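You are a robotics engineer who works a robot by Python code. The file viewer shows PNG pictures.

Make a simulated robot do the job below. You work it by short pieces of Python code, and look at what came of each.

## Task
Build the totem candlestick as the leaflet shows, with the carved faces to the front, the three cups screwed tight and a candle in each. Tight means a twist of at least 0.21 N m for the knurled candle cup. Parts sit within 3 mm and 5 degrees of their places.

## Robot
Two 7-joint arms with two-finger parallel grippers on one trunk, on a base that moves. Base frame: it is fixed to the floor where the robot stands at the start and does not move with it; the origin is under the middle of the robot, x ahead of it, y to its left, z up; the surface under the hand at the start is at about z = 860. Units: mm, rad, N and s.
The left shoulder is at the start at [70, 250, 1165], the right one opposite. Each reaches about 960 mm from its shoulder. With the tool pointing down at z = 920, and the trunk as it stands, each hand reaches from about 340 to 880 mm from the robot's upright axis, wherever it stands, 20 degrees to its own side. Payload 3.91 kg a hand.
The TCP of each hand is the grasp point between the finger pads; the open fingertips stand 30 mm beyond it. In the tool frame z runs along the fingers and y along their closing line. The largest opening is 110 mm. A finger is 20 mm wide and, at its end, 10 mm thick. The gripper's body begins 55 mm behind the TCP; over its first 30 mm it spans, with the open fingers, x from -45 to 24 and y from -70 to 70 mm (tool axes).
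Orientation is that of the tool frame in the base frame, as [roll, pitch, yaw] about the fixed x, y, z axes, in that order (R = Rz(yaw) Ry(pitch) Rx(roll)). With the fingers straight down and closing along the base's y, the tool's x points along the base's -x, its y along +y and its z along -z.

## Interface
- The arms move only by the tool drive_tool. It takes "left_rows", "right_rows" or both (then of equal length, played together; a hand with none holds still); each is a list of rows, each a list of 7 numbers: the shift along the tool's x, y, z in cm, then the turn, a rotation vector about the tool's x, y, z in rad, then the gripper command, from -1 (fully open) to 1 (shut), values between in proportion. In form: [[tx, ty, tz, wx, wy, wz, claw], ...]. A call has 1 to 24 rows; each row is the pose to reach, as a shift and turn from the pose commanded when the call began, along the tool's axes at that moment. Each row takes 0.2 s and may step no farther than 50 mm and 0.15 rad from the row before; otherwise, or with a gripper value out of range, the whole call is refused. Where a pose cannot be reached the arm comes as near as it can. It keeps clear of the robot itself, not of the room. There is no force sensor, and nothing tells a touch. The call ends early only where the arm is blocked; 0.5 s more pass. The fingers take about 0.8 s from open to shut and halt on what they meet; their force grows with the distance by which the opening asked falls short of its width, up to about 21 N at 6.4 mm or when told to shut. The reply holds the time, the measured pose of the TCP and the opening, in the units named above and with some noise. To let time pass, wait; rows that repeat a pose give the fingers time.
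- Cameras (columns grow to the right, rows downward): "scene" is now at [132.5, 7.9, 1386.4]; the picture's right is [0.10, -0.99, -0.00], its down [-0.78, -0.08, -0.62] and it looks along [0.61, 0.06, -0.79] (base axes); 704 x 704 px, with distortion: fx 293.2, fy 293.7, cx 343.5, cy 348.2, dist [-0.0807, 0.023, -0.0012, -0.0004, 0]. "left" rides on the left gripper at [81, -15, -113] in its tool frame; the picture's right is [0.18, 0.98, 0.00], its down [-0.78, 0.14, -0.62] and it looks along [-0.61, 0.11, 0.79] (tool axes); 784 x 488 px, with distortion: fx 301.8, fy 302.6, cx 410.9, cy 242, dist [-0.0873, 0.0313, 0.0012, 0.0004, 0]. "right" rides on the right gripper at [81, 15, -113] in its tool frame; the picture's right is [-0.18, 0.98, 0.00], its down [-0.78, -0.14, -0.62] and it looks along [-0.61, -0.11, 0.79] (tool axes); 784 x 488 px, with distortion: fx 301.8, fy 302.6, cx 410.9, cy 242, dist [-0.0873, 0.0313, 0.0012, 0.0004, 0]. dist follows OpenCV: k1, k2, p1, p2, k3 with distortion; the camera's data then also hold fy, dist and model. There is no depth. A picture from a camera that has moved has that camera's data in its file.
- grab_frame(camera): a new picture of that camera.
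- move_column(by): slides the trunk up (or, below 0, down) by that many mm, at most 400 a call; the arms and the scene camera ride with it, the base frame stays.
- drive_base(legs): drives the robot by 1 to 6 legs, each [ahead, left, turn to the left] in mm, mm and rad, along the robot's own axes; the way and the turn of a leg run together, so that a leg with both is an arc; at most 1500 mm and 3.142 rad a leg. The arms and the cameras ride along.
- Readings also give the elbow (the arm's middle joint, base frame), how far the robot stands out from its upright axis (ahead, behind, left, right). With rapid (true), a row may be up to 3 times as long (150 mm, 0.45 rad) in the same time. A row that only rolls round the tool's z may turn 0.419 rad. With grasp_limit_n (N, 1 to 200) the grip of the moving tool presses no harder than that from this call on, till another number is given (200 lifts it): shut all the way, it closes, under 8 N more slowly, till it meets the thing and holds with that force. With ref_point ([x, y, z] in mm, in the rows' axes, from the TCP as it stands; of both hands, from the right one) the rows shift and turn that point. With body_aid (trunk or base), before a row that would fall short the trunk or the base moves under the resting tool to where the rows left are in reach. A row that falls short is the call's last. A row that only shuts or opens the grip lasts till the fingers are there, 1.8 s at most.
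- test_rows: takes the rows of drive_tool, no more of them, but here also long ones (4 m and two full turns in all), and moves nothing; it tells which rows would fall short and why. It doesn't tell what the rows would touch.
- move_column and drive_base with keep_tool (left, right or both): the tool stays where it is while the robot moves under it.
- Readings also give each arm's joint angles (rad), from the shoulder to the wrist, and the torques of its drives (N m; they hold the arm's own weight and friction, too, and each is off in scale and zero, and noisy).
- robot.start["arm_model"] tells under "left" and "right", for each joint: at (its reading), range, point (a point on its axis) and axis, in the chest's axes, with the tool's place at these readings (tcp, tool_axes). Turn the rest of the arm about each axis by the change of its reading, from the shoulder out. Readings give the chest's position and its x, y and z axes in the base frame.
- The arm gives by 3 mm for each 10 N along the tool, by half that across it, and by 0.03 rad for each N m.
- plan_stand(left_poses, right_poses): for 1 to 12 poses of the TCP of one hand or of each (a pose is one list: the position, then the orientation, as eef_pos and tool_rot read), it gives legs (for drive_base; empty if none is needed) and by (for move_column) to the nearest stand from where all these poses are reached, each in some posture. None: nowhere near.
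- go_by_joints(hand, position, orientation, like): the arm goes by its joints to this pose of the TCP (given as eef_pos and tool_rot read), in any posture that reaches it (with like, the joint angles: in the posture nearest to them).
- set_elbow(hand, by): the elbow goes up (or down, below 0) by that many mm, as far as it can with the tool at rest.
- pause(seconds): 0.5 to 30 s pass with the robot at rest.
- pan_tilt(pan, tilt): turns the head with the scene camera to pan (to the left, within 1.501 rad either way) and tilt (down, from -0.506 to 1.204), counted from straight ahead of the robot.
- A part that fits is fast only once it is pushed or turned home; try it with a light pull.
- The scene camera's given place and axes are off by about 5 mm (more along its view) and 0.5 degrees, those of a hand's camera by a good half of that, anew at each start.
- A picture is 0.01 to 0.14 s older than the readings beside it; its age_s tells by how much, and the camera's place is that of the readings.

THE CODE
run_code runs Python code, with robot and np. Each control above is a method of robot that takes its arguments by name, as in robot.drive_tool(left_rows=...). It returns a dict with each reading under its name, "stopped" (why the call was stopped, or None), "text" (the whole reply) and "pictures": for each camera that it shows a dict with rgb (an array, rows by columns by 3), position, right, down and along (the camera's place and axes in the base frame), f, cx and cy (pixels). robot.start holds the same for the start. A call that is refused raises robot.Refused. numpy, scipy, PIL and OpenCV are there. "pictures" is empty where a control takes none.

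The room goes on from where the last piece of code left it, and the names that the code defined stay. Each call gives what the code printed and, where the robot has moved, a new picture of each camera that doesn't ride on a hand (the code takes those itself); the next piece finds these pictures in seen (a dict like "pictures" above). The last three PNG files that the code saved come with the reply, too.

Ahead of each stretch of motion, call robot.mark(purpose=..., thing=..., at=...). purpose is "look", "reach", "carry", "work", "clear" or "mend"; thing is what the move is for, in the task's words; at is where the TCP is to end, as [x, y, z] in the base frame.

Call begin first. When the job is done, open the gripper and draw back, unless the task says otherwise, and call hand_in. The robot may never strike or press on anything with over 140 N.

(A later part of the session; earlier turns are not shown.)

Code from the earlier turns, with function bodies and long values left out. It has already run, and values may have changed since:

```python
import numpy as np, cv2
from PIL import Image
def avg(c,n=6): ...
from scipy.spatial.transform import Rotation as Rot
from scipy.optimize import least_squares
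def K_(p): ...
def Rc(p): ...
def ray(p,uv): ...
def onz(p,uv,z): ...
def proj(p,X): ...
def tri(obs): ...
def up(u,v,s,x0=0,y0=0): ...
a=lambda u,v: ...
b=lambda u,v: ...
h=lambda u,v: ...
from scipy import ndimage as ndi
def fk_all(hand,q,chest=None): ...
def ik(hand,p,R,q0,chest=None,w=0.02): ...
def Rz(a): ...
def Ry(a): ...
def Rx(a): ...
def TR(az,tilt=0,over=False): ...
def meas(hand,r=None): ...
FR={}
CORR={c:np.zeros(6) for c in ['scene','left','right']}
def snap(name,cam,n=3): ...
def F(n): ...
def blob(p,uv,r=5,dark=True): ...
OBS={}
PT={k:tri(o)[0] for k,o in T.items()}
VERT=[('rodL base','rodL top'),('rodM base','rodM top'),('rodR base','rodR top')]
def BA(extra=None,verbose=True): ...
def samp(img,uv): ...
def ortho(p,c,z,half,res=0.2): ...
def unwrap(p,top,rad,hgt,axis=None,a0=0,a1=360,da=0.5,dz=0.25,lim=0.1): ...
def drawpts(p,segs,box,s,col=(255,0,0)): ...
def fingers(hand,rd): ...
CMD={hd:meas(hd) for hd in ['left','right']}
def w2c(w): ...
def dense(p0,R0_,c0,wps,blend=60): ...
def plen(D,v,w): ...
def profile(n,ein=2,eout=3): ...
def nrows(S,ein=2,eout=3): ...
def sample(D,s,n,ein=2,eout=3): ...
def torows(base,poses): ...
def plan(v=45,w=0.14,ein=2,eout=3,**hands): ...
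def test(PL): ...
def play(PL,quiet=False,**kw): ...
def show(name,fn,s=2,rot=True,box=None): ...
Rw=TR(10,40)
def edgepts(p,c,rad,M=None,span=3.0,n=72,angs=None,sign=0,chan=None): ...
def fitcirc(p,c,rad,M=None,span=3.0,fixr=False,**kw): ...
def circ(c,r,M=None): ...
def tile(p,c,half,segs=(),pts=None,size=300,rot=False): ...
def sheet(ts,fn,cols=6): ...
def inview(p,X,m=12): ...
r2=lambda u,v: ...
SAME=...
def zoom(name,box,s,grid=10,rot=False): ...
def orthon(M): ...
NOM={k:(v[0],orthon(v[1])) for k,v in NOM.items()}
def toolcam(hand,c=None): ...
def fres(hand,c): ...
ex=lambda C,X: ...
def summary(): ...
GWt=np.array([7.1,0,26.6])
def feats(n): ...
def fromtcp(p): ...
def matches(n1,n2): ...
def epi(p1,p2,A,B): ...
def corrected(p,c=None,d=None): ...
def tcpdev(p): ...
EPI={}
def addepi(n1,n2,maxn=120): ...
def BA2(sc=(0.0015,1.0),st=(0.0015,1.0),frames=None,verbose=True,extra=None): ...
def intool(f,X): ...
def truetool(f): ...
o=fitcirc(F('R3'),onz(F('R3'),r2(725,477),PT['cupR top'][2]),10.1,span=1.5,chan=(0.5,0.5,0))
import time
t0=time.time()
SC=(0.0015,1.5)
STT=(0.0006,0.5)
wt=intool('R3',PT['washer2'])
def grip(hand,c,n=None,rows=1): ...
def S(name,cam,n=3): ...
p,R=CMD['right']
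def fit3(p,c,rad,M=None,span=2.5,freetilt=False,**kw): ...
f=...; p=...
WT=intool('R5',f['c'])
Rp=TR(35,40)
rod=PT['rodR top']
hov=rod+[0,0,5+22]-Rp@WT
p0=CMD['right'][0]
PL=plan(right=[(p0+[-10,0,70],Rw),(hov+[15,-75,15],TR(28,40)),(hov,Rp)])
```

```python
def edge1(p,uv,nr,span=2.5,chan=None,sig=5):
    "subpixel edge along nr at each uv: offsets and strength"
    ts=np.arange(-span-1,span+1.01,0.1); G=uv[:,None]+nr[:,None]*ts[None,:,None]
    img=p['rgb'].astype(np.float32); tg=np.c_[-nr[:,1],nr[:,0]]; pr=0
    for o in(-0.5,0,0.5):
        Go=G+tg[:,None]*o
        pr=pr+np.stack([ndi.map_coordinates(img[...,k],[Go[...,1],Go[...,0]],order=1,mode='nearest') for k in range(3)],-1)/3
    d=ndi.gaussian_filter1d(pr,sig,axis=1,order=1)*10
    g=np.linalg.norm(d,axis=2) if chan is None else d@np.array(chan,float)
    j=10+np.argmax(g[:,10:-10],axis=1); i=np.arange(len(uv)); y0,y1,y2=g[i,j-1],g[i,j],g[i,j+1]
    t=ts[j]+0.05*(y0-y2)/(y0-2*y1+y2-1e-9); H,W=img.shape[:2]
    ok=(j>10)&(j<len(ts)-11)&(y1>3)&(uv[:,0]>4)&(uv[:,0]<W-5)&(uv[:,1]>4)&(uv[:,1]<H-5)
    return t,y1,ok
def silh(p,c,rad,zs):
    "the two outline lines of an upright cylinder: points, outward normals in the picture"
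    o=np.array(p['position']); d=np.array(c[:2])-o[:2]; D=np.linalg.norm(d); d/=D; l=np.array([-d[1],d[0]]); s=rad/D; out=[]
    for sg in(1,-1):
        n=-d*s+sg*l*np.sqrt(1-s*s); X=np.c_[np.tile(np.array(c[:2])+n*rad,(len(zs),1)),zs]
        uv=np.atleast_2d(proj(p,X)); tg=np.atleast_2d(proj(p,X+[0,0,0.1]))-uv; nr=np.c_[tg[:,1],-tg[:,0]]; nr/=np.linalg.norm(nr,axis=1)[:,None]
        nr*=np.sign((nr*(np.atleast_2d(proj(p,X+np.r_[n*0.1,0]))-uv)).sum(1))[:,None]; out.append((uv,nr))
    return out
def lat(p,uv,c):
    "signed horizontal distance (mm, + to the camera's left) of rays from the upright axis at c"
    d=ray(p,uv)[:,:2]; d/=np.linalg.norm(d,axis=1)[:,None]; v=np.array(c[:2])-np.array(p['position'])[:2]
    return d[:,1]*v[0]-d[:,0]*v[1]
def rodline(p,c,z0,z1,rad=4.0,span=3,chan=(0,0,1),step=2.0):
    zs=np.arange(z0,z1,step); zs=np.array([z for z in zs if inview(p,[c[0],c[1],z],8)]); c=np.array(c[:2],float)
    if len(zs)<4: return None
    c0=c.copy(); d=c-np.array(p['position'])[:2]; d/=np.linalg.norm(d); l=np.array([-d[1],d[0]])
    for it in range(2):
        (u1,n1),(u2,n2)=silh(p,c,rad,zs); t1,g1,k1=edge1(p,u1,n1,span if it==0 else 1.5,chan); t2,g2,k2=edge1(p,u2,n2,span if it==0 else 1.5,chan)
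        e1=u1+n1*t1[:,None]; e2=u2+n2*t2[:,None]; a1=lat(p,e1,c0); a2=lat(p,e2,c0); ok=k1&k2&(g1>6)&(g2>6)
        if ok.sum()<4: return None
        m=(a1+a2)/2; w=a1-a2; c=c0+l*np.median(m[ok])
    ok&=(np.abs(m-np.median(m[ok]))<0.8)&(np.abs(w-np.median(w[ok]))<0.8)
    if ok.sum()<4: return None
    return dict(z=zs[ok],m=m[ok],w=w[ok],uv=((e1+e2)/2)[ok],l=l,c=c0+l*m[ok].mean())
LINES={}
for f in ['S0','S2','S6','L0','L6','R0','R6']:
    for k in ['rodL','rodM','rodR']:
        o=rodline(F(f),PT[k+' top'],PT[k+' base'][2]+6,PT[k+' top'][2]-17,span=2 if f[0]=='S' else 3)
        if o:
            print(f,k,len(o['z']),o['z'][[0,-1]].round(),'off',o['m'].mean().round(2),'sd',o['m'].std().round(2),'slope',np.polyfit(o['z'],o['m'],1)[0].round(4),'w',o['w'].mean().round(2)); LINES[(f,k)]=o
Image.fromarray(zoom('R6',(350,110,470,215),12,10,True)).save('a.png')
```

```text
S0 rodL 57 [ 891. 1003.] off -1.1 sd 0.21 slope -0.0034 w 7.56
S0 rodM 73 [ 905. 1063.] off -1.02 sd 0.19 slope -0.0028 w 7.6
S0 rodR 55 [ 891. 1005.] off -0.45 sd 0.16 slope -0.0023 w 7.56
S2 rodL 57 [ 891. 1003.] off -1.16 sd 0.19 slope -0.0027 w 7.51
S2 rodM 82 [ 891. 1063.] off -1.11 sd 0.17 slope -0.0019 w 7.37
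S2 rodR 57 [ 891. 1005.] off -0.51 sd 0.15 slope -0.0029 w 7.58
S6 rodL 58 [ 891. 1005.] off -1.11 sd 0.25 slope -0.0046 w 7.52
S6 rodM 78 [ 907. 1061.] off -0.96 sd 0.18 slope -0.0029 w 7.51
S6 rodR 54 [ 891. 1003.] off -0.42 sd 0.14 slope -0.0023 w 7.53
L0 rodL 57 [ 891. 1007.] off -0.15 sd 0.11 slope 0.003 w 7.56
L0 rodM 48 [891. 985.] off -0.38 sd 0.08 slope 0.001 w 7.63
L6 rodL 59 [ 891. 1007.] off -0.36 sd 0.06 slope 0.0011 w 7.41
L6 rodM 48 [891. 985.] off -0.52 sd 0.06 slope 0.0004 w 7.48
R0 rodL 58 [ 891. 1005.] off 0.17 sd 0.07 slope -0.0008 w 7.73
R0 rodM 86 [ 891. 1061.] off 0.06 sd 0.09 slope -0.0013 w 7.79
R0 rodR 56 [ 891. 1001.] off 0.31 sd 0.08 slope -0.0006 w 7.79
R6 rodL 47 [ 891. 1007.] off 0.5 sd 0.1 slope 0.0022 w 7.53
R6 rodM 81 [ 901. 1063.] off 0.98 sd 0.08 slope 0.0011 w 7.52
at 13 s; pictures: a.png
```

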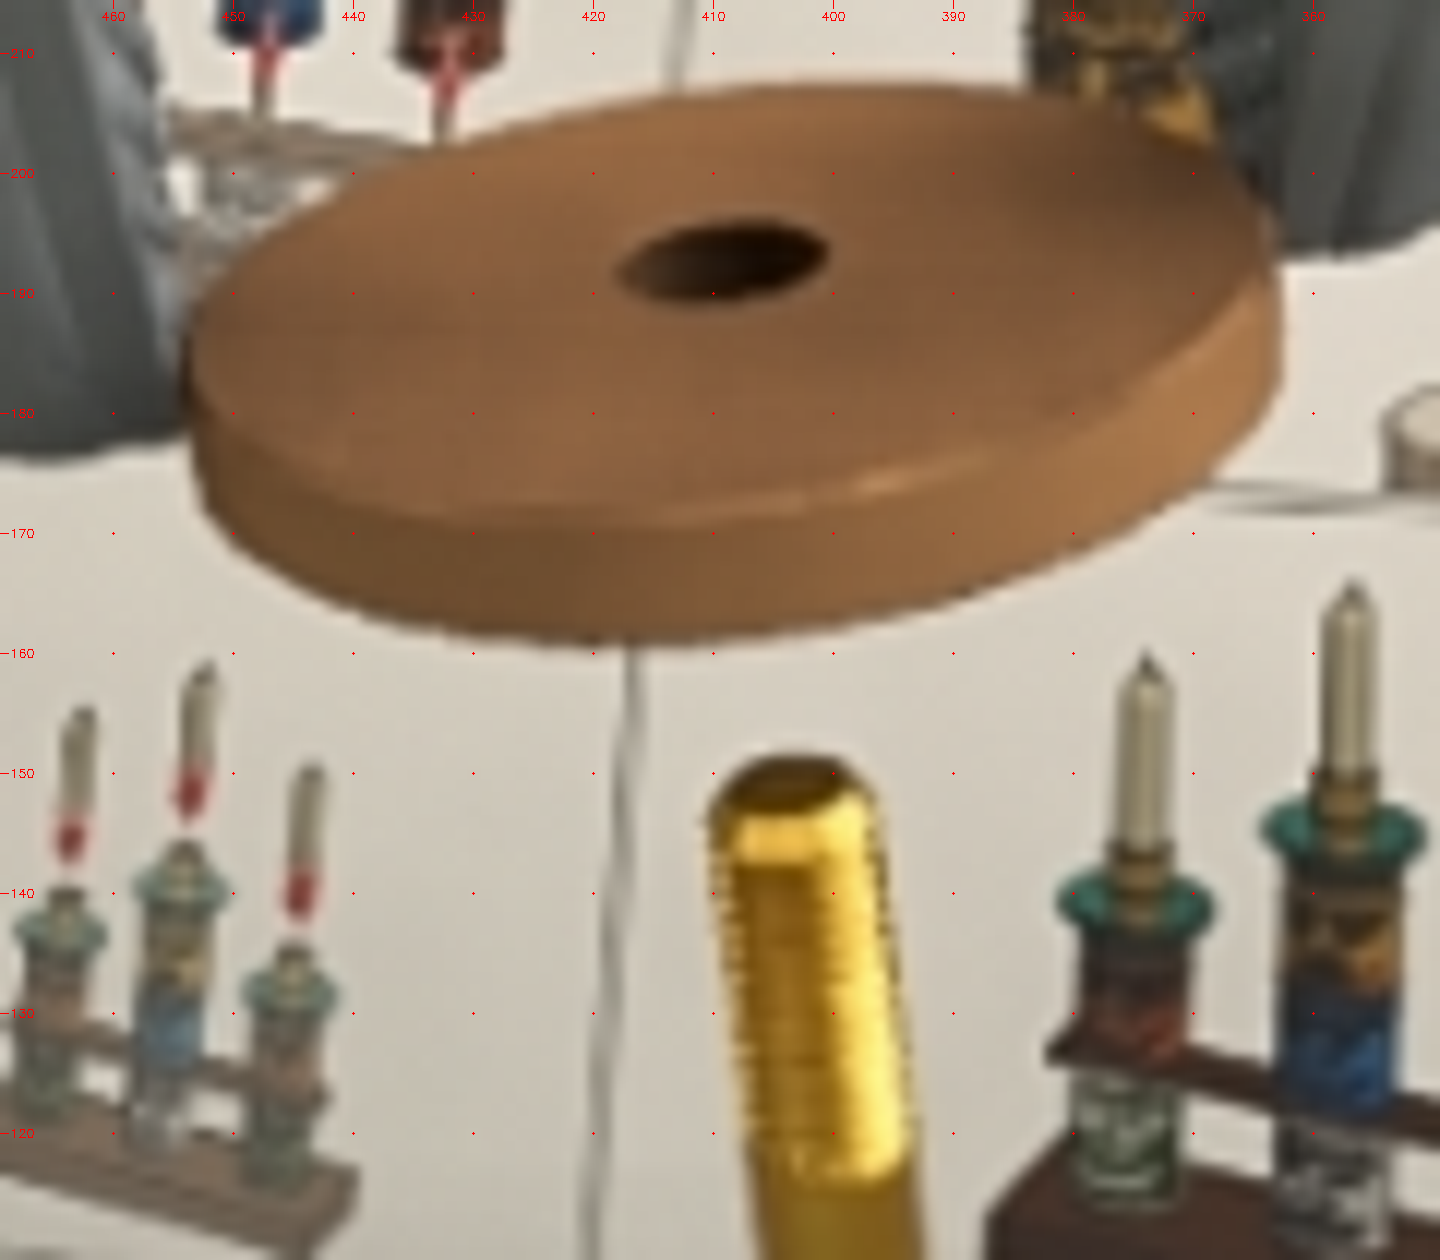

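```python
o=rodline(F('R6'),PT['rodR top'],PT['rodR base'][2]+6,PT['rodR top'][2]-17,span=6); print(o['m'].mean(),o['m'].std(),o['w'].mean()); LINES[('R6','rodR')]=o
def lineblocks(frs,names,pi_,cam,ci,fi):
    out=[]
    for (f,k),o in LINES.items():
        if f not in frs or k+' top' not in names: continue
        n=len(o['z']); gs=[g for g in np.array_split(np.arange(n),3) if len(g)>2]
        # three mean points per line
        uv=np.array([o['uv'][g[len(g)//2]] for g in gs]); p=F(f); c=PT[k+' top']; m=lat(p,o['uv'],c); dm=np.array([m[g].mean()-m[g[len(g)//2]] for g in gs])
        sg=0.12*np.linalg.norm(c-p['position'])/300
        out.append((lambda x,f=f,uv=uv,dm=dm,i=pi_(k+' top'),sg=sg:(lat(cam(f,x),uv,x[i])+dm)/sg,ci(f)+fi(f)+pi_(k+' top'),True))
    return out
import inspect
def BA2(sc=None,st=None,frames=None,verbose=True,extra=None,fixcorr=False):
    sc=sc or SC; st=st or STT
    frs=sorted({f for f,q in OBS}|{f for k in EPI for f in k}|{f for f,q in LINES}) if frames is None else frames
    names=[k for k in PT if sum(1 for f,q in OBS if q==k and f in frs)>=2]; cams=['scene','left','right']
    io=18; ip=io+6*len(frs)
    x0=np.r_[np.concatenate([CORR[c] for c in cams]),np.concatenate([FR[f].get('dev',np.zeros(6)) for f in frs]),np.concatenate([PT[k] for k in names])]
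    CI={f:list(range(6*cams.index(FR[f]['cam']),6*cams.index(FR[f]['cam'])+6)) for f in frs}; FI={f:list(range(io+6*i,io+6*i+6)) for i,f in enumerate(frs)}
    ci=CI.get; fi=FI.get; pi_=lambda k:list(range(ip+3*names.index(k),ip+3*names.index(k)+3))
    light={f:{k:v for k,v in FR[f].items() if k in('f','fy','cx','cy','dist','position','right','down','along','cam')} for f in frs}
    blocks=[]
    def cam(f,x): return corrected(light[f],x[ci(f)],x[fi(f)])
    for f in frs:
        ks=[q for ff,q in OBS if ff==f and q in names]
        if ks:
            uv=np.array([OBS[(f,k)][0] for k in ks]); sg=np.array([OBS[(f,k)][1] for k in ks])[:,None]; idx=np.array([pi_(k) for k in ks])
            blocks.append((lambda x,f=f,uv=uv,sg=sg,idx=idx:((np.atleast_2d(proj(cam(f,x),x[idx]))-uv)/sg).ravel(),ci(f)+fi(f)+list(idx.ravel()),True))
        if FR[f]['cam']=='scene': blocks.append((lambda x,i=fi(f):x[i]/np.r_[[0.0004]*3,[0.2]*3],fi(f),False))
        else:
            td=tcpdev(FR[f]); blocks.append((lambda x,i=fi(f),td=td:np.r_[x[i]/np.repeat(sc,3),(x[i]-td)/np.repeat(st,3)],fi(f),False))
    for (f,g),(A,B) in EPI.items():
        if f in frs and g in frs: blocks.append((lambda x,f=f,g=g,A=A,B=B:epi(cam(f,x),cam(g,x),A,B)/0.35,ci(f)+fi(f)+ci(g)+fi(g),True))
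    blocks.append((lambda x:np.r_[x[:6]/np.r_[[0.008]*3,4,4,8],x[6:12]/np.r_[[0.005]*3,2.5,2.5,4],x[12:18]/np.r_[[0.005]*3,2.5,2.5,4]],list(range(18)),False))
    blocks.append((lambda x:np.r_[fres('left',x[6:12]),fres('right',x[12:18])],list(range(6,18)),True))
    for g in SAME:
        i=[pi_(k)[2] for k in g if k in names]
        if len(i)>1: blocks.append((lambda x,i=i:(x[i]-x[i].mean())/0.15,i,False))
    for u,v in VERT:
        if u in names and v in names: blocks.append((lambda x,i=pi_(u)[:2],j=pi_(v)[:2]:(x[i]-x[j])/0.2,pi_(u)+pi_(v),False))
    if all(k+' top' in names for k in['rodL','rodM','rodR']):
        blocks.append((lambda x,i=pi_('rodL top')[:2],j=pi_('rodM top')[:2],k=pi_('rodR top')[:2]:(x[i]+x[k]-2*x[j])/0.05,pi_('rodL top')+pi_('rodM top')+pi_('rodR top'),False))
    blocks+=lineblocks(frs,names,pi_,cam,ci,fi)
    if extra: blocks+=extra(frs,names,pi_,cam,ci,fi)
    x=x0.copy(); step=np.r_[np.tile([1e-5]*3+[1e-2]*3,3+len(frs)),np.full(3*len(names),1e-2)]
    for it in range(8):
        H=np.zeros((len(x),len(x)));g=np.zeros(len(x));cost=0
        for fn,idx,rob in blocks:
            idx=sorted(set(idx)); r=fn(x); J=np.zeros((len(r),len(idx)))
            for j,i in enumerate(idx):
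                xx=x.copy(); xx[i]+=step[i]; J[:,j]=(fn(xx)-r)/step[i]
            w=1/np.sqrt(1+(r/1.5)**2) if rob else np.ones(len(r))
            H[np.ix_(idx,idx)]+=J.T@(J*w[:,None]); g[idx]+=J.T@(w*r); cost+=(w*r*r).sum()
        dx=-np.linalg.solve(H+1e-6*np.eye(len(x)),g); x+=dx
        if np.abs(dx/step).max()<2: break
    for i,c in enumerate(cams): CORR[c]=x[6*i:6*i+6].copy()
    for f in frs: FR[f]['dev']=x[fi(f)].copy()
    for k in names: PT[k]=x[pi_(k)].copy()
    if verbose:
        print('cost',round(cost,1)); summary(); print('rod pitch',np.linalg.norm(PT['rodL top']-PT['rodR top'])/2)
        for f in frs[-200:]:
            if FR[f]['cam']!='scene' and (verbose is True or f in verbose): d=FR[f]['dev']; td=tcpdev(FR[f]); print(f,'vs cam',np.degrees(d[:3]),d[3:],' vs tcp',np.degrees((d-td)[:3]),(d-td)[3:])
    return cost
OBS[('R6','rodR top')]=(np.array([403.2,149.0]),0.3)
for k,uv in {'rodM top':r2(426,491),'rodL top':r2(267,638),'base farL':r2(387,823),'base farR':r2(955,933),'leaf BR':r2(1376,865),'leaf BL':r2(574,756)}.items(): OBS[('R6',k)]=(np.array(uv),0.8)
def addholes(f,keys,span=3,sig=0.15):
    p=F(f)
    for k in keys:
        if not inview(p,PT[k],6): continue
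        cup=k.startswith('cup')
        o=fitcirc(p,PT[k],10.05 if cup else 4.45,span=span if f[0]!='S' else 1.2,n=72 if cup else 36,chan=(0.5,0.5,0) if cup else (0.3,0.5,0.2))
        if o and o['n']>(50 if cup else 26) and o['rms']<0.22 and abs(o['r']/(10.05 if cup else 4.45)-1)<0.17:
            print(f,k,(o['uv']-proj(p,PT[k])).round(2),round(o['r'],2),end=' | '); OBS[(f,k)]=(o['uv'],sig*(1.7 if cup else 1))
    print()
addholes('R6',['yellow top','dishL1 hole','green2 top','cupR top','cupL1 top'],2)
addholes('S6',['redL top','yellow top','green1 top','blue top','washer1','dishL1 hole']); addholes('L6',['redL top','yellow top','dishL1 hole','cupL1 top'])
for pr in [('R6','R1'),('R6','R2'),('R6','R3'),('R6','S2'),('R6','L0'),('R6','R0'),('R3','R4'),('R2','R4'),('R1','R2'),('R1','R3')]: print(pr,addepi(*pr),end=' ')
print(); BA2()
print('rod in tool',intool('R6',PT['rodR top']),'washer R4',intool('R4',PT['washer2']))
```

```text
2.130405661337445 0.06111613510171792 7.585628901041853
R6 dishL1 hole [0.88 1.16] 4.63 | R6 green2 top [2.71 0.97] 4.64 | R6 cupR top [3.86 1.44] 10.67 | R6 cupL1 top [0.59 1.28] 10.38 | 
S6 redL top [-0.02  0.08] 4.17 | S6 yellow top [-0.07  0.07] 4.07 | S6 green1 top [-0.1  0.1] 4.18 | S6 blue top [-0.08 -0.05] 4.27 | S6 washer1 [-0.06  0.08] 4.34 | S6 dishL1 hole [-0.02 -0.06] 4.03 | 
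L6 redL top [-0.82 -0.44] 4.38 | L6 yellow top [-1.2  -0.42] 4.44 | L6 dishL1 hole [-0.55 -0.44] 4.11 | L6 cupL1 top [-0.85 -0.47] 10.29 | 
('R6', 'R1') 120 ('R6', 'R2') 83 ('R6', 'R3') 44 ('R6', 'S2') 77 ('R6', 'L0') 32 ('R6', 'R0') 45 ('R3', 'R4') 120 ('R2', 'R4') 120 ('R1', 'R2') 6 ('R1', 'R3') 3 
cost 847.4
scene [0.14 0.06 0.13] [ 1.94 -5.93 -1.12]
left [-0.32 -0.09 -0.04] [1.72 0.32 6.09]
right [ 0.07  0.13 -0.16] [-1.03 -0.89 -0.29]
{'washer1': [443.7, -335.8, 864.1], 'washer2': [676.9, -351.4, 864.2], 'redR top': [539.0, -242.0, 913.3], 'rodR top': [512.9, -89.3, 1026.8], 'rodM top': [496.7, 9.3, 1081.3], 'rodL top': [480.4, 107.9, 1026.7], 'dishL1 hole': [675.9, 221.4, 863.7], 'yellow top': [510.0, 390.8, 913.3]}
rod pitch 99.91063653796269
L0 vs cam [-0.01  0.08 -0.03] [0.16 0.96 1.64]  vs tcp [-0.02 -0.01 -0.  ] [ 0.23 -0.92 -0.79]
L6 vs cam [ 0.03  0.02 -0.02] [-0.19  0.74  1.42]  vs tcp [ 0.01 -0.01  0.  ] [-0.12  0.36  0.69]
R0 vs cam [ 0.03 -0.05 -0.01] [ 1.5   1.27 -0.11]  vs tcp [-0.03 -0.03 -0.01] [-0.52  1.29  0.82]
R1 vs cam [-0.01 -0.03 -0.05] [ 0.66  1.75 -0.3 ]  vs tcp [ 0.04 -0.01  0.01] [0.43 0.14 0.41]
R2 vs cam [0.03 0.   0.  ] [-0.03 -0.02 -1.59]  vs tcp [ 0.02 -0.02 -0.04] [ 0.32  0.31 -0.46]
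R3 vs cam [-0.09 -0.06 -0.04] [ 0.87  2.29 -0.99]  vs tcp [-0.01  0.    0.04] [-0.26  0.41  0.16]
R4 vs cam [ 0.02  0.04 -0.08] [-0.48  1.21  0.62]  vs tcp [-0.    0.01  0.03] [-0.62 -0.74 -0.45]
R6 vs cam [-0.    0.01 -0.01] [ 0.17  0.4  -0.73]  vs tcp [-0.05  0.06  0.01] [ 0.17 -1.78 -0.43]
rod in tool [24.84  0.14 43.16] washer R4 [ 7.98  0.24 26.27]
at 13 s; pictures: none, as the robot has not moved
```

```python
def ringres(p,E,c,rad,M):
    "pixel distance of edge points from the projected circle"
    o=np.array(p['position']); d=ray(p,E[:,:2]); X=o+d*(((c-o)@M[:,2])/(d@M[:,2]))[:,None]; Q=(X-c)@M[:,:2]
    A=np.arctan2(Q[:,1],Q[:,0])
    for it in range(3):
        U=np.c_[np.cos(A),np.sin(A)]@M[:,:2].T; T3=np.cross(M[:,2],U); u0=np.atleast_2d(proj(p,c+U*rad)); tg=(np.atleast_2d(proj(p,c+U*rad+T3*0.01))-u0)*100
        A=A+np.clip(((E[:,:2]-u0)*tg).sum(1)/(tg**2).sum(1)/rad,-0.2,0.2)
    ro=np.atleast_2d(proj(p,c+U*(rad+0.01)))-u0; nr=np.c_[tg[:,1],-tg[:,0]]; nr/=np.linalg.norm(nr,axis=1)[:,None]; nr*=np.sign((nr*ro).sum(1))[:,None]
    return ((E[:,:2]-u0)*nr).sum(1)
def viewaz(p,c): d=np.array(c)-p['position']; return np.degrees(np.arctan2(d[1],d[0]))
def fitrings(p,c,rings,tilt=0.02,span=2.5,free=None,M0=None,prior=None):
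    "rings: (dz,radius,angles relative to the view azimuth,chan); fits centre and lean"
    c=np.array(c,float); M0=np.eye(3) if M0 is None else M0; x=np.r_[c,0,0]; az=viewaz(p,c)
    MM=lambda x:Rot.from_rotvec([x[3],x[4],0]).as_matrix()@M0
    for it in range(3):
        M=MM(x); Es=[edgepts(p,x[:3]+M[:,2]*dz,r,M,span if it==0 else 1.5,angs=az+np.array(an),chan=ch) for dz,r,an,ch in rings]
        def f(x):
            M=MM(x); return np.concatenate([ringres(p,E,x[:3]+M[:,2]*dz,r,M)/0.15 for E,(dz,r,_,_) in zip(Es,rings) if len(E)]+[x[3:]/tilt]+([prior(x)] if prior else []))
        s=least_squares(f,x,loss='cauchy',f_scale=1.5,x_scale=[1,1,1,.01,.01]); x=s.x
    M=MM(x); rs=[ringres(p,E,x[:3]+M[:,2]*dz,r,M) if len(E) else np.zeros(1) for E,(dz,r,_,_) in zip(Es,rings)]
    return dict(c=x[:3],M=M,lean=np.degrees(x[3:]),res=[(len(r),np.median(r).round(2).item(),(np.median(np.abs(r-np.median(r)))*1.48).round(2).item()) for r in rs],E=np.vstack(Es),
                segs=[circ(x[:3]+M[:,2]*dz,r,M) for dz,r,_,_ in rings],rs=rs)
for f in ['R2','R3','R4']:
    p=F(f); c=PT['washer2']; az=viewaz(p,c)
    E1=edgepts(p,c,23.4,None,2.5,angs=az+np.r_[-95:96:3],chan=(-0.5,0,0.5)); E2=edgepts(p,c-[0,0,5],23.5,None,2.5,angs=az+np.r_[100:261:3],chan=(-0.3,0.3,0.6))
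    s1=least_squares(lambda x:ringres(p,E1,c+[0,0,x[1]],x[0],np.eye(3)),[23.4,0],loss='cauchy',f_scale=0.2); s2=least_squares(lambda x:ringres(p,E2,c+[0,0,x[1]],x[0],np.eye(3)),[23.4,-5],loss='cauchy',f_scale=0.2)
    print(f,s1.x,np.abs(s1.fun).mean().round(2),s2.x,np.abs(s2.fun).mean().round(2))
WR=[(0,23.5,np.r_[-70:71:3],(-0.5,0,0.5)),(-5,23.5,np.r_[100:261:3],(0,0.4,0.6)),(0,4.5,np.r_[0:360:12],(0.5,0.4,0.1))]
ts=[]
for f in ['R4','R5','R6']:
    t,R=truetool(f); o=fitrings(F(f),t+R@np.array([7.6,0,26.8]),WR,tilt=0.05); print(f,intool(f,o['c']),o['lean'],o['res']); ts.append(tile(F(f),o['c'],30,o['segs'],o['E'],600,True))
print(o['c']-PT['rodR top'])
sheet(ts,'a.png')
```

```text
R2 [23.65 -0.31] 0.08 [23.78 -5.45] 0.14
R3 [23.45 -0.12] 0.09 [23.76 -5.67] 0.2
R4 [23.34 -0.06] 0.1 [23.68 -5.81] 0.17
R4 [ 9.07  0.44 25.18] [ 0.19 -0.8 ] [(47, -0.02, 0.07), (54, 0.03, 0.22), (30, -0.23, 1.21)]
R5 [ 8.39  0.14 24.69] [0.29 0.63] [(47, -0.05, 0.19), (13, 0.85, 0.61), (30, -0.03, 0.08)]
R6 [ 8.36  0.13 25.56] [ 0.19 -0.51] [(38, -0.04, 0.11), (54, 0.01, 0.14), (30, -0.17, 1.18)]
[ 1.04  0.79 24.07]
at 13 s; pictures: a.png
```

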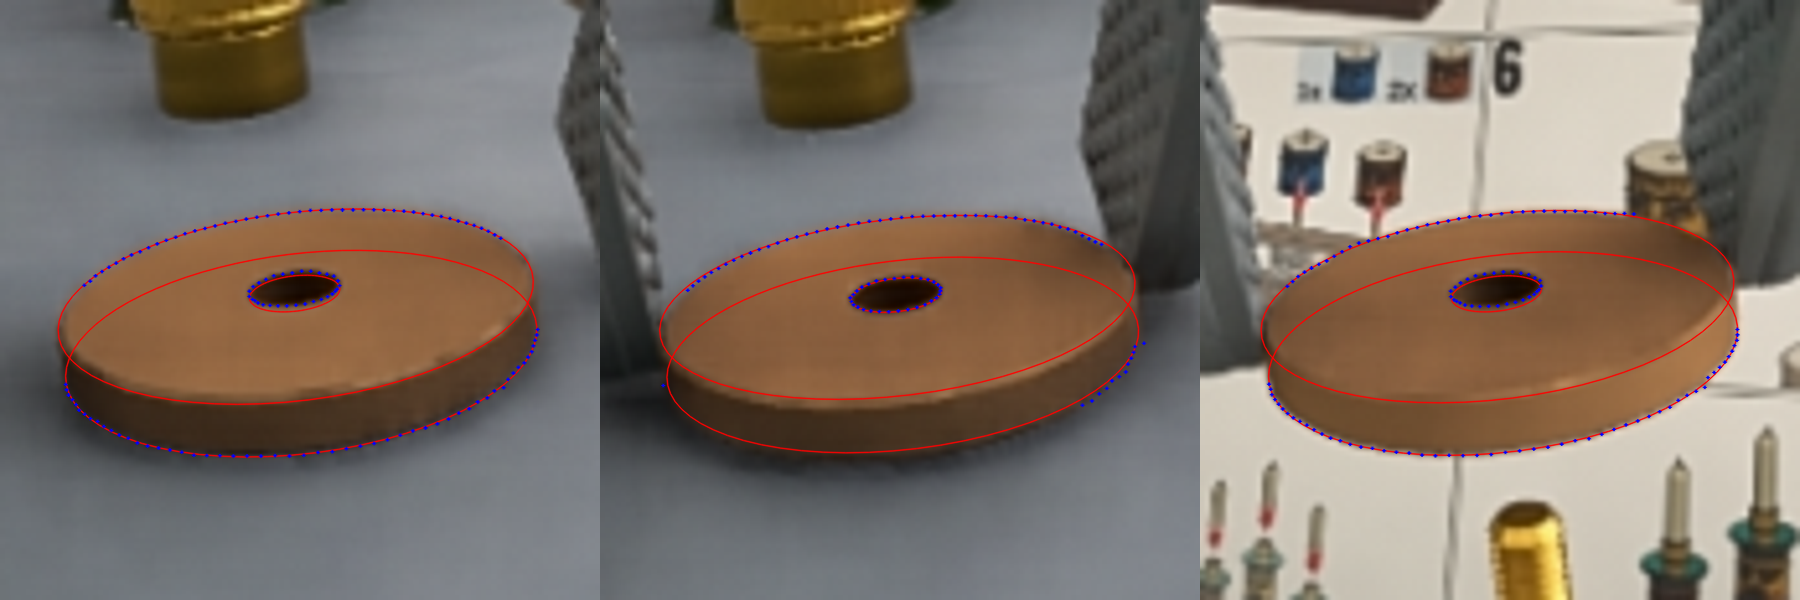

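```python
WR=[(-0.15,23.5,np.r_[-70:71:3],(-0.5,0,0.5)),(-5.75,23.72,np.r_[100:261:3],(0,0.4,0.6)),(0,4.5,np.r_[0:360:12],(0.5,0.4,0.1))]
for f in ['R2','R3','R4']:
    o=fitrings(F(f),PT['washer2'],WR,tilt=0.002); print(f,o['c']-PT['washer2'],intool(f,o['c']),o['lean'],o['res'])
for f in ['R6']:
    t,R=truetool(f); o=fitrings(F(f),t+R@np.array([7.6,0,26.8]),WR,tilt=0.05); print(f,intool(f,o['c']),o['lean'],o['res'])
print(o['c']-PT['rodR top']); WT=intool('R6',o['c'])
p=F('S6'); E=edgepts(p,o['c']-[0,0,5.75],23.72,None,2,angs=np.r_[110:185:4],chan=(0,0.4,0.6)); print(E[:,3],ringres(p,E,o['c']-[0,0,5.75],23.72,np.eye(3)))
sheet([tile(F('R6'),o['c'],30,o['segs'],o['E'],700,True),tile(p,o['c'],40,o['segs'],E,700)],'a.png')
```

```text
R2 [ 0.33  0.04 -0.23] [46.28 -1.32 99.58] [-0.04  0.09] [(47, 0.0, 0.07), (54, 0.0, 0.16), (30, 0.04, 0.1)]
R3 [-0.11  0.03  0.04] [19.19 -1.3  42.21] [-0.1  -0.04] [(47, 0.01, 0.08), (53, 0.04, 0.32), (30, 0.05, 0.12)]
R4 [ 0.33  0.08 -0.17] [ 7.83  0.26 26.62] [ 0.12 -0.26] [(47, -0.02, 0.08), (54, 0.02, 0.25), (30, -0.04, 0.11)]
R6 [ 7.12 -0.06 26.99] [-0.04 -0.04] [(39, -0.02, 0.12), (54, 0.0, 0.17), (30, 0.02, 0.07)]
[ 2.68  1.7  23.77]
[118. 122. 126. 130. 134. 138. 142. 146. 150. 154. 158. 162. 166. 170. 174. 178. 182.] [ 0.95  0.39 -0.02 -0.11 -0.22 -0.11 -0.12 -0.02  0.02  0.04 -0.22 -0.27 -0.34  0.38  0.78  0.    0.01]
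at 13 s; pictures: a.png
```

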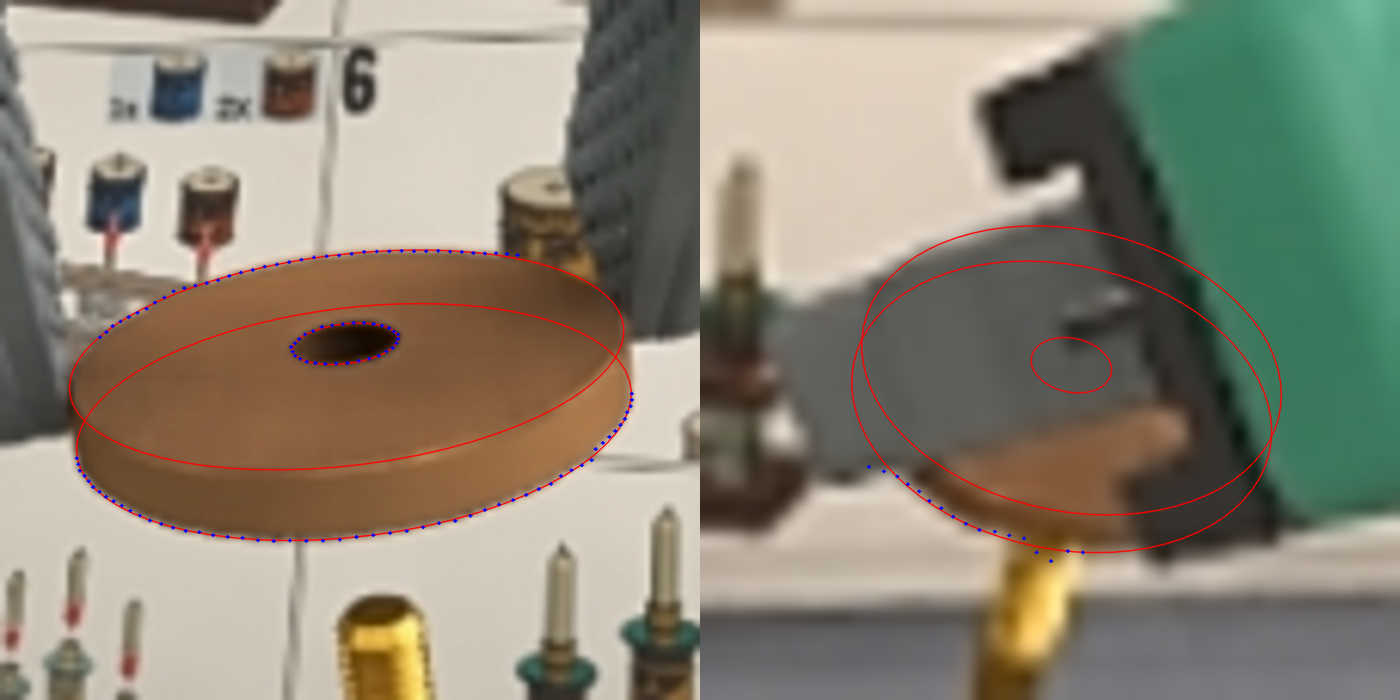

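```python
# leaflet plane from matched features
P3=[]
for (f,g),(A,B) in EPI.items():
    pf,pg=F(f),F(g)
    if np.linalg.norm(pf['position']-pg['position'])<150: continue
    for a_,b_ in zip(A,B):
        X,e=tri([(pf,a_),(pg,b_)])
        if np.abs(e).max()<0.5: P3.append(X)
P3=np.array(P3); n0=np.cross(PT['leaf BR']-PT['leaf BL'],PT['leaf TL']-PT['leaf BL']); n0/=np.linalg.norm(n0)
P3=P3[np.abs((P3-PT['leaf BL'])@n0)<8]; m0=P3.mean(0)
s=least_squares(lambda x:(P3-m0)@(Rot.from_rotvec([x[0],x[1],x[2]]).apply(n0))-x[3],np.zeros(4),loss='cauchy',f_scale=0.7)
LN=Rot.from_rotvec(s.x[:3]).apply(n0); LP=m0+LN*s.x[3]; print(len(P3),LN,np.median(np.abs(s.fun)))
LU=PT['leaf BR']-PT['leaf BL']; LW=np.linalg.norm(LU); LU=LU-LN*(LU@LN); LU/=np.linalg.norm(LU); LV=np.cross(LN,LU); LV*=np.sign(LV[2]); LO=PT['leaf BL']-LN*((PT['leaf BL']-LP)@LN); LH=(PT['leaf TL']-LO)@LV; print(LW,LH,LU,LV)
def onleaf(p,uv):
    d=ray(p,uv); o=np.array(p['position']); return o+d*(((LO-o)@LN)/(d@LN))[:,None]
_RAYS={}
def leafobs(f,refs,maxn=60):
    p=F(f); H,W=p['rgb'].shape[:2]; yy,xx=np.mgrid[0:H,0:W]
    if (W,H) not in _RAYS: _RAYS[(W,H)]=ray(p,np.c_[xx.ravel(),yy.ravel()])@Rc(p)
    d=_RAYS[(W,H)]@Rc(p).T; o=np.array(p['position']); t=((LO-o)@LN)/(d@LN); X=o+d*t[:,None]
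    u=(X-LO)@LU; v=(X-LO)@LV; ins=((t>0)&(u>3)&(u<LW-3)&(v>3)&(v<LH-3)); g=cv2.cvtColor(p['rgb'],cv2.COLOR_RGB2GRAY); XS=[];US=[]
    def norm(g):
        g=g.astype(np.float32); m=cv2.GaussianBlur(g,(0,0),6); sd=np.sqrt(cv2.GaussianBlur((g-m)**2,(0,0),6)+60); return np.clip(128+45*cv2.GaussianBlur((g-m)/sd,(0,0),0.7),0,255).astype(np.uint8)
    gn=norm(g)
    for rf in refs:
        q=F(rf); uv=np.full((H*W,2),-10.); 
        if ins.sum()<500: break
        c=(X[ins]-q['position'])@Rc(q); w=proj(q,X[ins]); w[(c[:,2]<20)|(np.hypot(c[:,0],c[:,1])>1.7*c[:,2])]=-10; uv[ins]=w; uv=uv.reshape(H,W,2)
        h2,w2=q['rgb'].shape[:2]; ok=(uv[...,0]>2)&(uv[...,0]<w2-3)&(uv[...,1]>2)&(uv[...,1]<h2-3)
        if q['cam']!='scene': ok&=uv[...,1]<255
        if p['cam']!='scene': ok&=yy<255
        wg=samp(cv2.cvtColor(q['rgb'],cv2.COLOR_RGB2GRAY),uv); wg[~ok]=g[~ok]; wn=norm(wg); mk=cv2.erode(ok.astype(np.uint8),np.ones((17,17),np.uint8))
        pts=cv2.goodFeaturesToTrack(wn,150,0.05,9,mask=mk,blockSize=7)
        if pts is None: continue
        nx,stt,_=cv2.calcOpticalFlowPyrLK(wn,gn,pts,None,winSize=(17,17),maxLevel=2,criteria=(3,40,0.002))
        for a_,b_,s_ in zip(pts[:,0],nx[:,0],stt[:,0]):
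            if not s_ or np.linalg.norm(a_-b_)>12: continue
            A=cv2.getRectSubPix(wn,(19,19),tuple(map(float,a_))).astype(float).ravel(); B=cv2.getRectSubPix(gn,(19,19),tuple(map(float,b_))).astype(float).ravel()
            if B.std()>1 and np.corrcoef(A,B)[0,1]>0.93: XS.append(onleaf(p,a_)[0]); US.append(b_)
    return np.array(XS).reshape(-1,3),np.array(US,float).reshape(-1,2)
RODVIS={'rodL':893,'rodM':893,'rodR':893}   # bare from this height up
LREF=['R6','R1','R2']
def locate(f,rods=('rodL','rodM','rodR'),leaf=True,pts=(),verbose=True):
    fr=FR[f]; td=tcpdev(fr) if fr['cam']!='scene' else np.zeros(6); sc,st=(SC,(0.0007,0.9)) if fr['cam']!='scene' else ((0.0006,0.4),(0.0006,0.4))
    light={k:v for k,v in fr.items() if k in('f','fy','cx','cy','dist','position','right','down','along','cam')}
    for it in range(2):
        p=F(f); XS,US=leafobs(f,[r for r in LREF if r!=f]) if leaf else (np.zeros((0,3)),np.zeros((0,2))); Ls={}
        for k in rods:
            o=rodline(p,PT[k+' top'],RODVIS[k],PT[k+' top'][2]-17,rad=3.8,span=(5 if it==0 else 2) if fr['cam']!='scene' else 1.5)
            if o and len(o['z'])>=5 and abs(o['w'].mean()-7.6)<0.5: Ls[k]=o
        def res(d):
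            q=corrected(light,None,d); out=[d/np.repeat(sc,3),(d-td)/np.repeat(st,3)]
            if len(XS): out.append(((np.atleast_2d(proj(q,XS))-US)/(0.25*max(1,np.sqrt(len(XS)/40)))).ravel())
            for k,o in Ls.items(): out.append(lat(q,o['uv'],PT[k+' top'])/(0.1*np.linalg.norm(PT[k+' top']-q['position'])/300*np.sqrt(len(o['z'])/2)))
            for X,uv,sg in pts: out.append((proj(q,X)-uv)/sg)
            return np.concatenate(out)
        s=least_squares(res,fr.get('dev',td),loss='soft_l1',f_scale=1.5,x_scale=[1e-3]*3+[1]*3); fr['dev']=s.x
    p=F(f); fr['lines']=Ls
    if verbose: print(f,'leaf',len(XS),(np.median(np.abs(np.atleast_2d(proj(p,XS))-US)).round(2) if len(XS) else ''),{k:(len(o['z']),lat(p,o['uv'],PT[k+' top']).mean().round(2).item()) for k,o in Ls.items()},'vs tcp',np.degrees((s.x-td)[:3]),(s.x-td)[3:],'sd',np.sqrt(np.diag(np.linalg.inv(s.jac.T@s.jac)))[3:])
    return p
locate('R6')
def held(f,T_): t,R=truetool(f); return t+R@T_
off=held('R6',WT)-PT['rodR top']; print(off)
p,R=CMD['right']
play(plan(v=10,ein=1,eout=1,right=[(p-off+[0,0,6+3],R)]))
S('R7','right'); locate('R7'); o=fitrings(F('R7'),held('R7',WT),WR,tilt=0.05); print(intool('R7',o['c']),o['lean'],held('R7',WT)-PT['rodR top'])
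Image.fromarray(zoom('R7',(350,110,470,215),8,10,True)).save('a.png')
```

```text
676 [-0.86 -0.12  0.5 ] 0.4010354441197179
420.6821763441251 300.69260602608426 [ 0.13 -0.99 -0.  ] [0.49 0.06 0.87]
R6 leaf 97 0.07 {'rodL': (47, 0.02), 'rodM': (82, -0.01), 'rodR': (42, -0.01)} vs tcp [-0.05  0.03  0.01] [ 0.11 -1.79 -0.69] sd [0.1 0.1 0.2]
[ 2.65  1.68 23.58]
t 14.6 right [ 504.4  -93.7 1062.7] err [-1.09  1.85  1.47] [-0.07 -0.18 -0.15] w 46.7 q [1.595, 0.827, -1.459, 2.328, -2.039, 1.229, -2.168] elb [355.0, -530.9, 1177.8] chest [2.6, 0.4, 1167.2]
["right joints allow a turn about the tool's z of: [5.76, -0.873]"]
R7 leaf 187 0.07 {'rodL': (49, 0.03), 'rodM': (84, -0.01), 'rodR': (50, 0.0)} vs tcp [-0.03  0.03 -0.  ] [-1.1  -1.88 -0.73] sd [0.09 0.09 0.2 ]
[ 7.04 -0.05 27.11] [ 0.06 -0.06] [0.26 0.4  9.88]
at 15 s; pictures: scene, a.png
```

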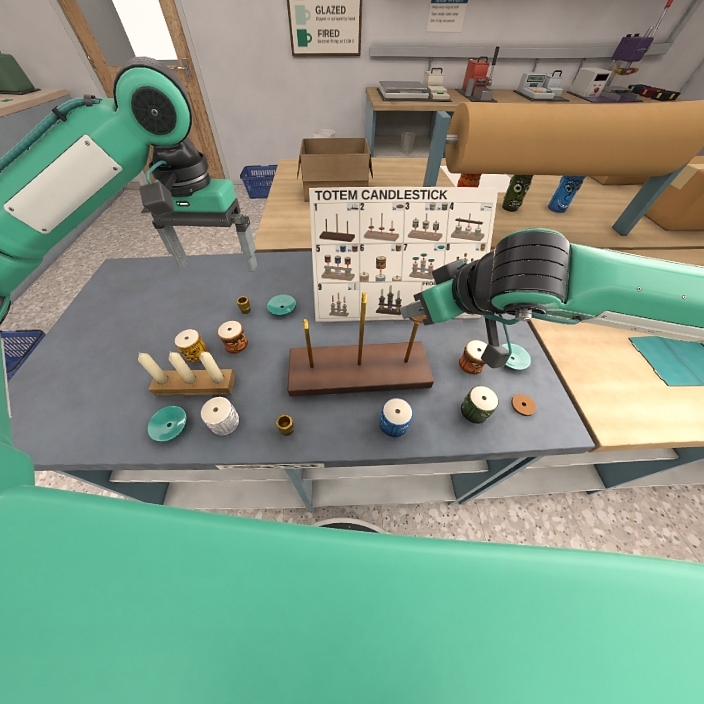

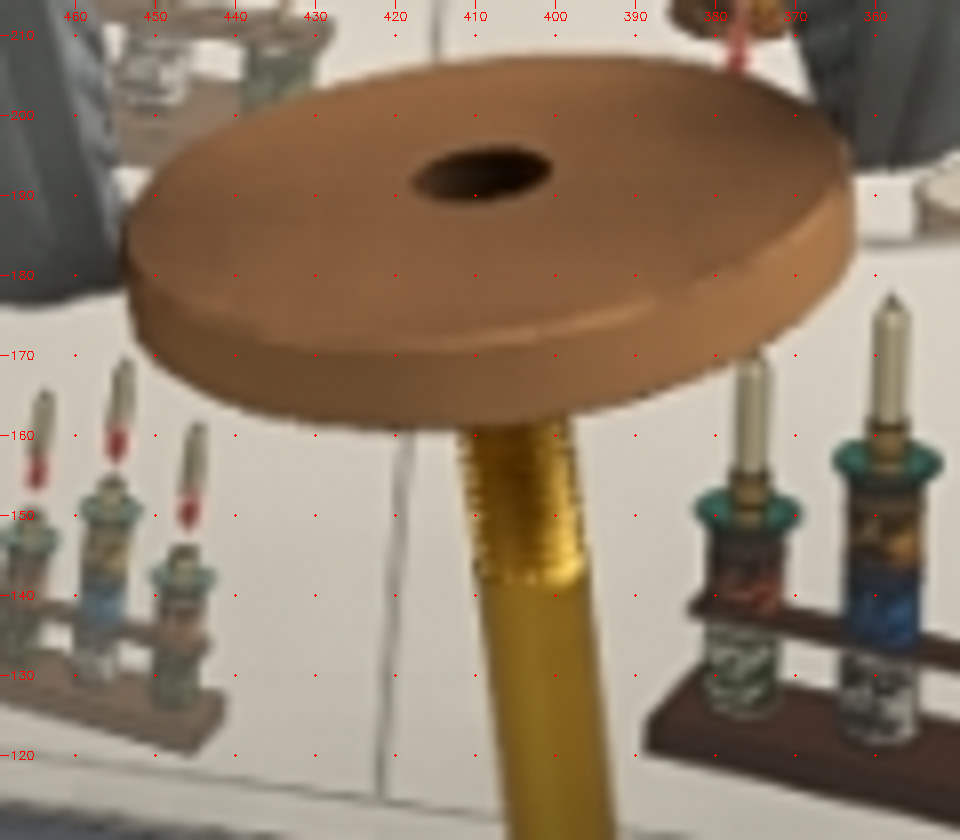

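```python
p,R=CMD['right']
play(plan(v=4,ein=1,eout=1,right=[(p+[-0.3,-0.45,-8],R)]))
S('R8','right'); locate('R8'); o=fitrings(F('R8'),held('R8',WT),WR,tilt=0.05); print(intool('R8',o['c']),o['lean'],held('R8',WT)-PT['rodR top'])
Image.fromarray(zoom('R8',(350,110,470,215),8,10,True)).save('a.png')
```

```text
t 15.6 right [ 504.4  -94.6 1054.3] err [-0.79  1.4   1.07] [-0.07 -0.18 -0.15] w 46.7 q [1.58, 0.831, -1.47, 2.332, -2.061, 1.22, -2.164] elb [358.4, -531.7, 1173.2] chest [2.6, 0.4, 1167.2]
["right joints allow a turn about the tool's z of: [5.76, -0.873]"]
R8 leaf 168 0.06 {'rodL': (50, 0.02), 'rodM': (85, -0.01), 'rodR': (55, -0.0)} vs tcp [-0.03  0.04  0.01] [-1.33 -1.47 -0.4 ] sd [0.09 0.09 0.21]
[ 6.89 -0.1  27.43] [ 0.09 -0.22] [ 0.01 -0.08  1.78]
at 16 s; pictures: scene, a.png
```

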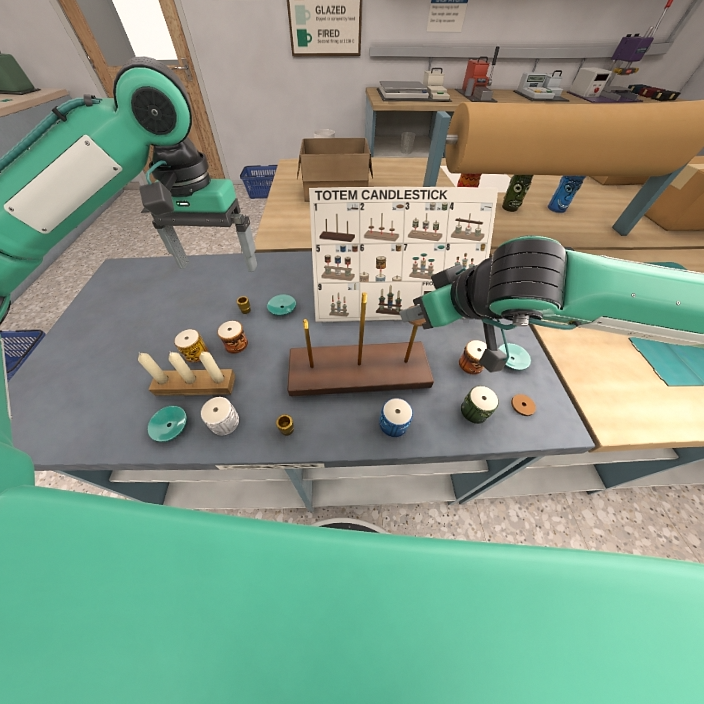

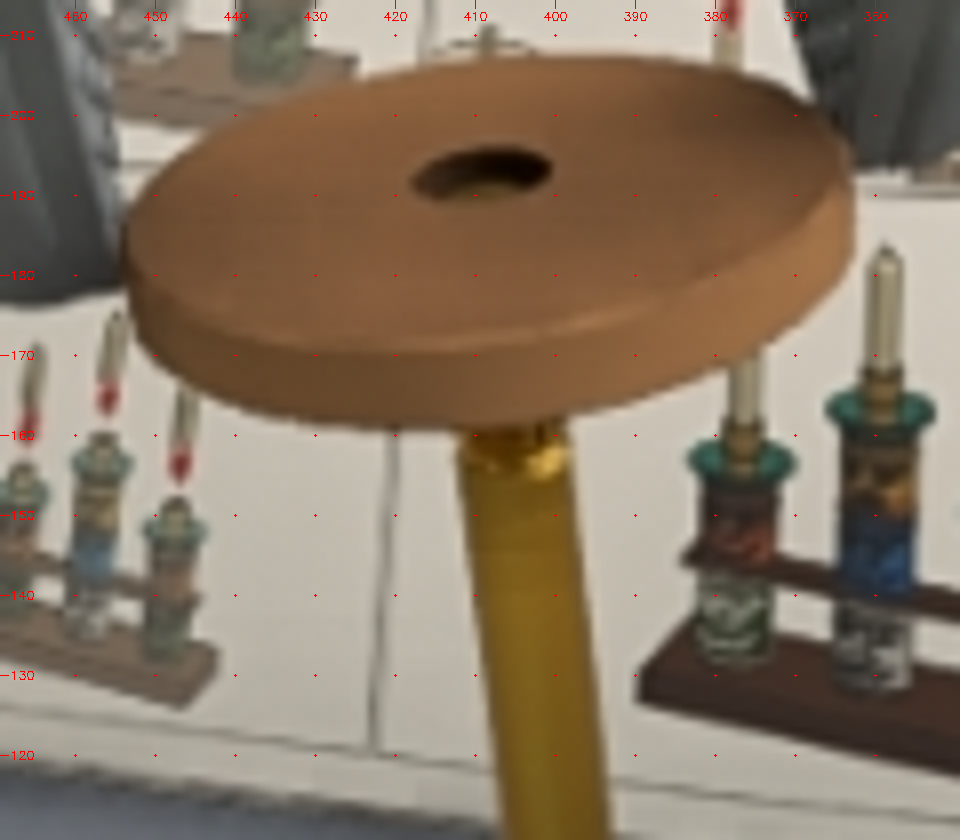

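```python
print({k:PT[k].round(1) for k in PT if 'base' in k})
ZB=np.mean([PT[k][2] for k in PT if 'base' in k])
p,R=CMD['right']; dz=ZB+6+2.0-held('R8',WT)[2]; print(dz)
play(plan(v=18,ein=1,eout=2,right=[(p+[0,0,dz],R)]))
S('R9','right'); locate('R9'); o=fitrings(F('R9'),held('R9',WT),WR[:2],tilt=0.05); print(intool('R9',o['c']),o['lean'],held('R9',WT)-PT['rodR top'],held('R9',WT))
show('R9','a.png')
```

```text
{'rodL base': array([480.5, 107.9, 884.4]), 'rodM base': array([496.7,   9.3, 884.4]), 'rodR base': array([512.9, -89.3, 884.4]), 'base farL': array([525.1, 165.9, 884.4]), 'base farR': array([ 573.7, -127.2,  884.4]), 'base nearR': array([ 467.3, -146. ,  884.4]), 'base nearL': array([420.9, 146.3, 884.4])}
-136.111454572993
t 18.0 right [503.7 -95.4 919.1] err [-1.49  0.6   1.98] [-0.07 -0.18 -0.15] w 46.7 q [1.306, 0.827, -1.611, 2.292, -2.452, 1.096, -2.112] elb [343.7, -530.5, 1090.7] chest [2.5, 0.3, 1167.2]
["right joints allow a turn about the tool's z of: [6.283, -1.745]"]
R9 leaf 3 0.11 {'rodL': (51, 0.03), 'rodM': (23, -0.04), 'rodR': (23, 0.0)} vs tcp [-0.01  0.05 -0.01] [-0.65 -0.5  -0.92] sd [0.14 0.08 0.27]
[15.58  0.7   9.6 ] [-3.81 -2.16] [   0.01    0.07 -133.93] [512.9  -89.22 892.83]
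at 18 s; pictures: scene, a.png
```

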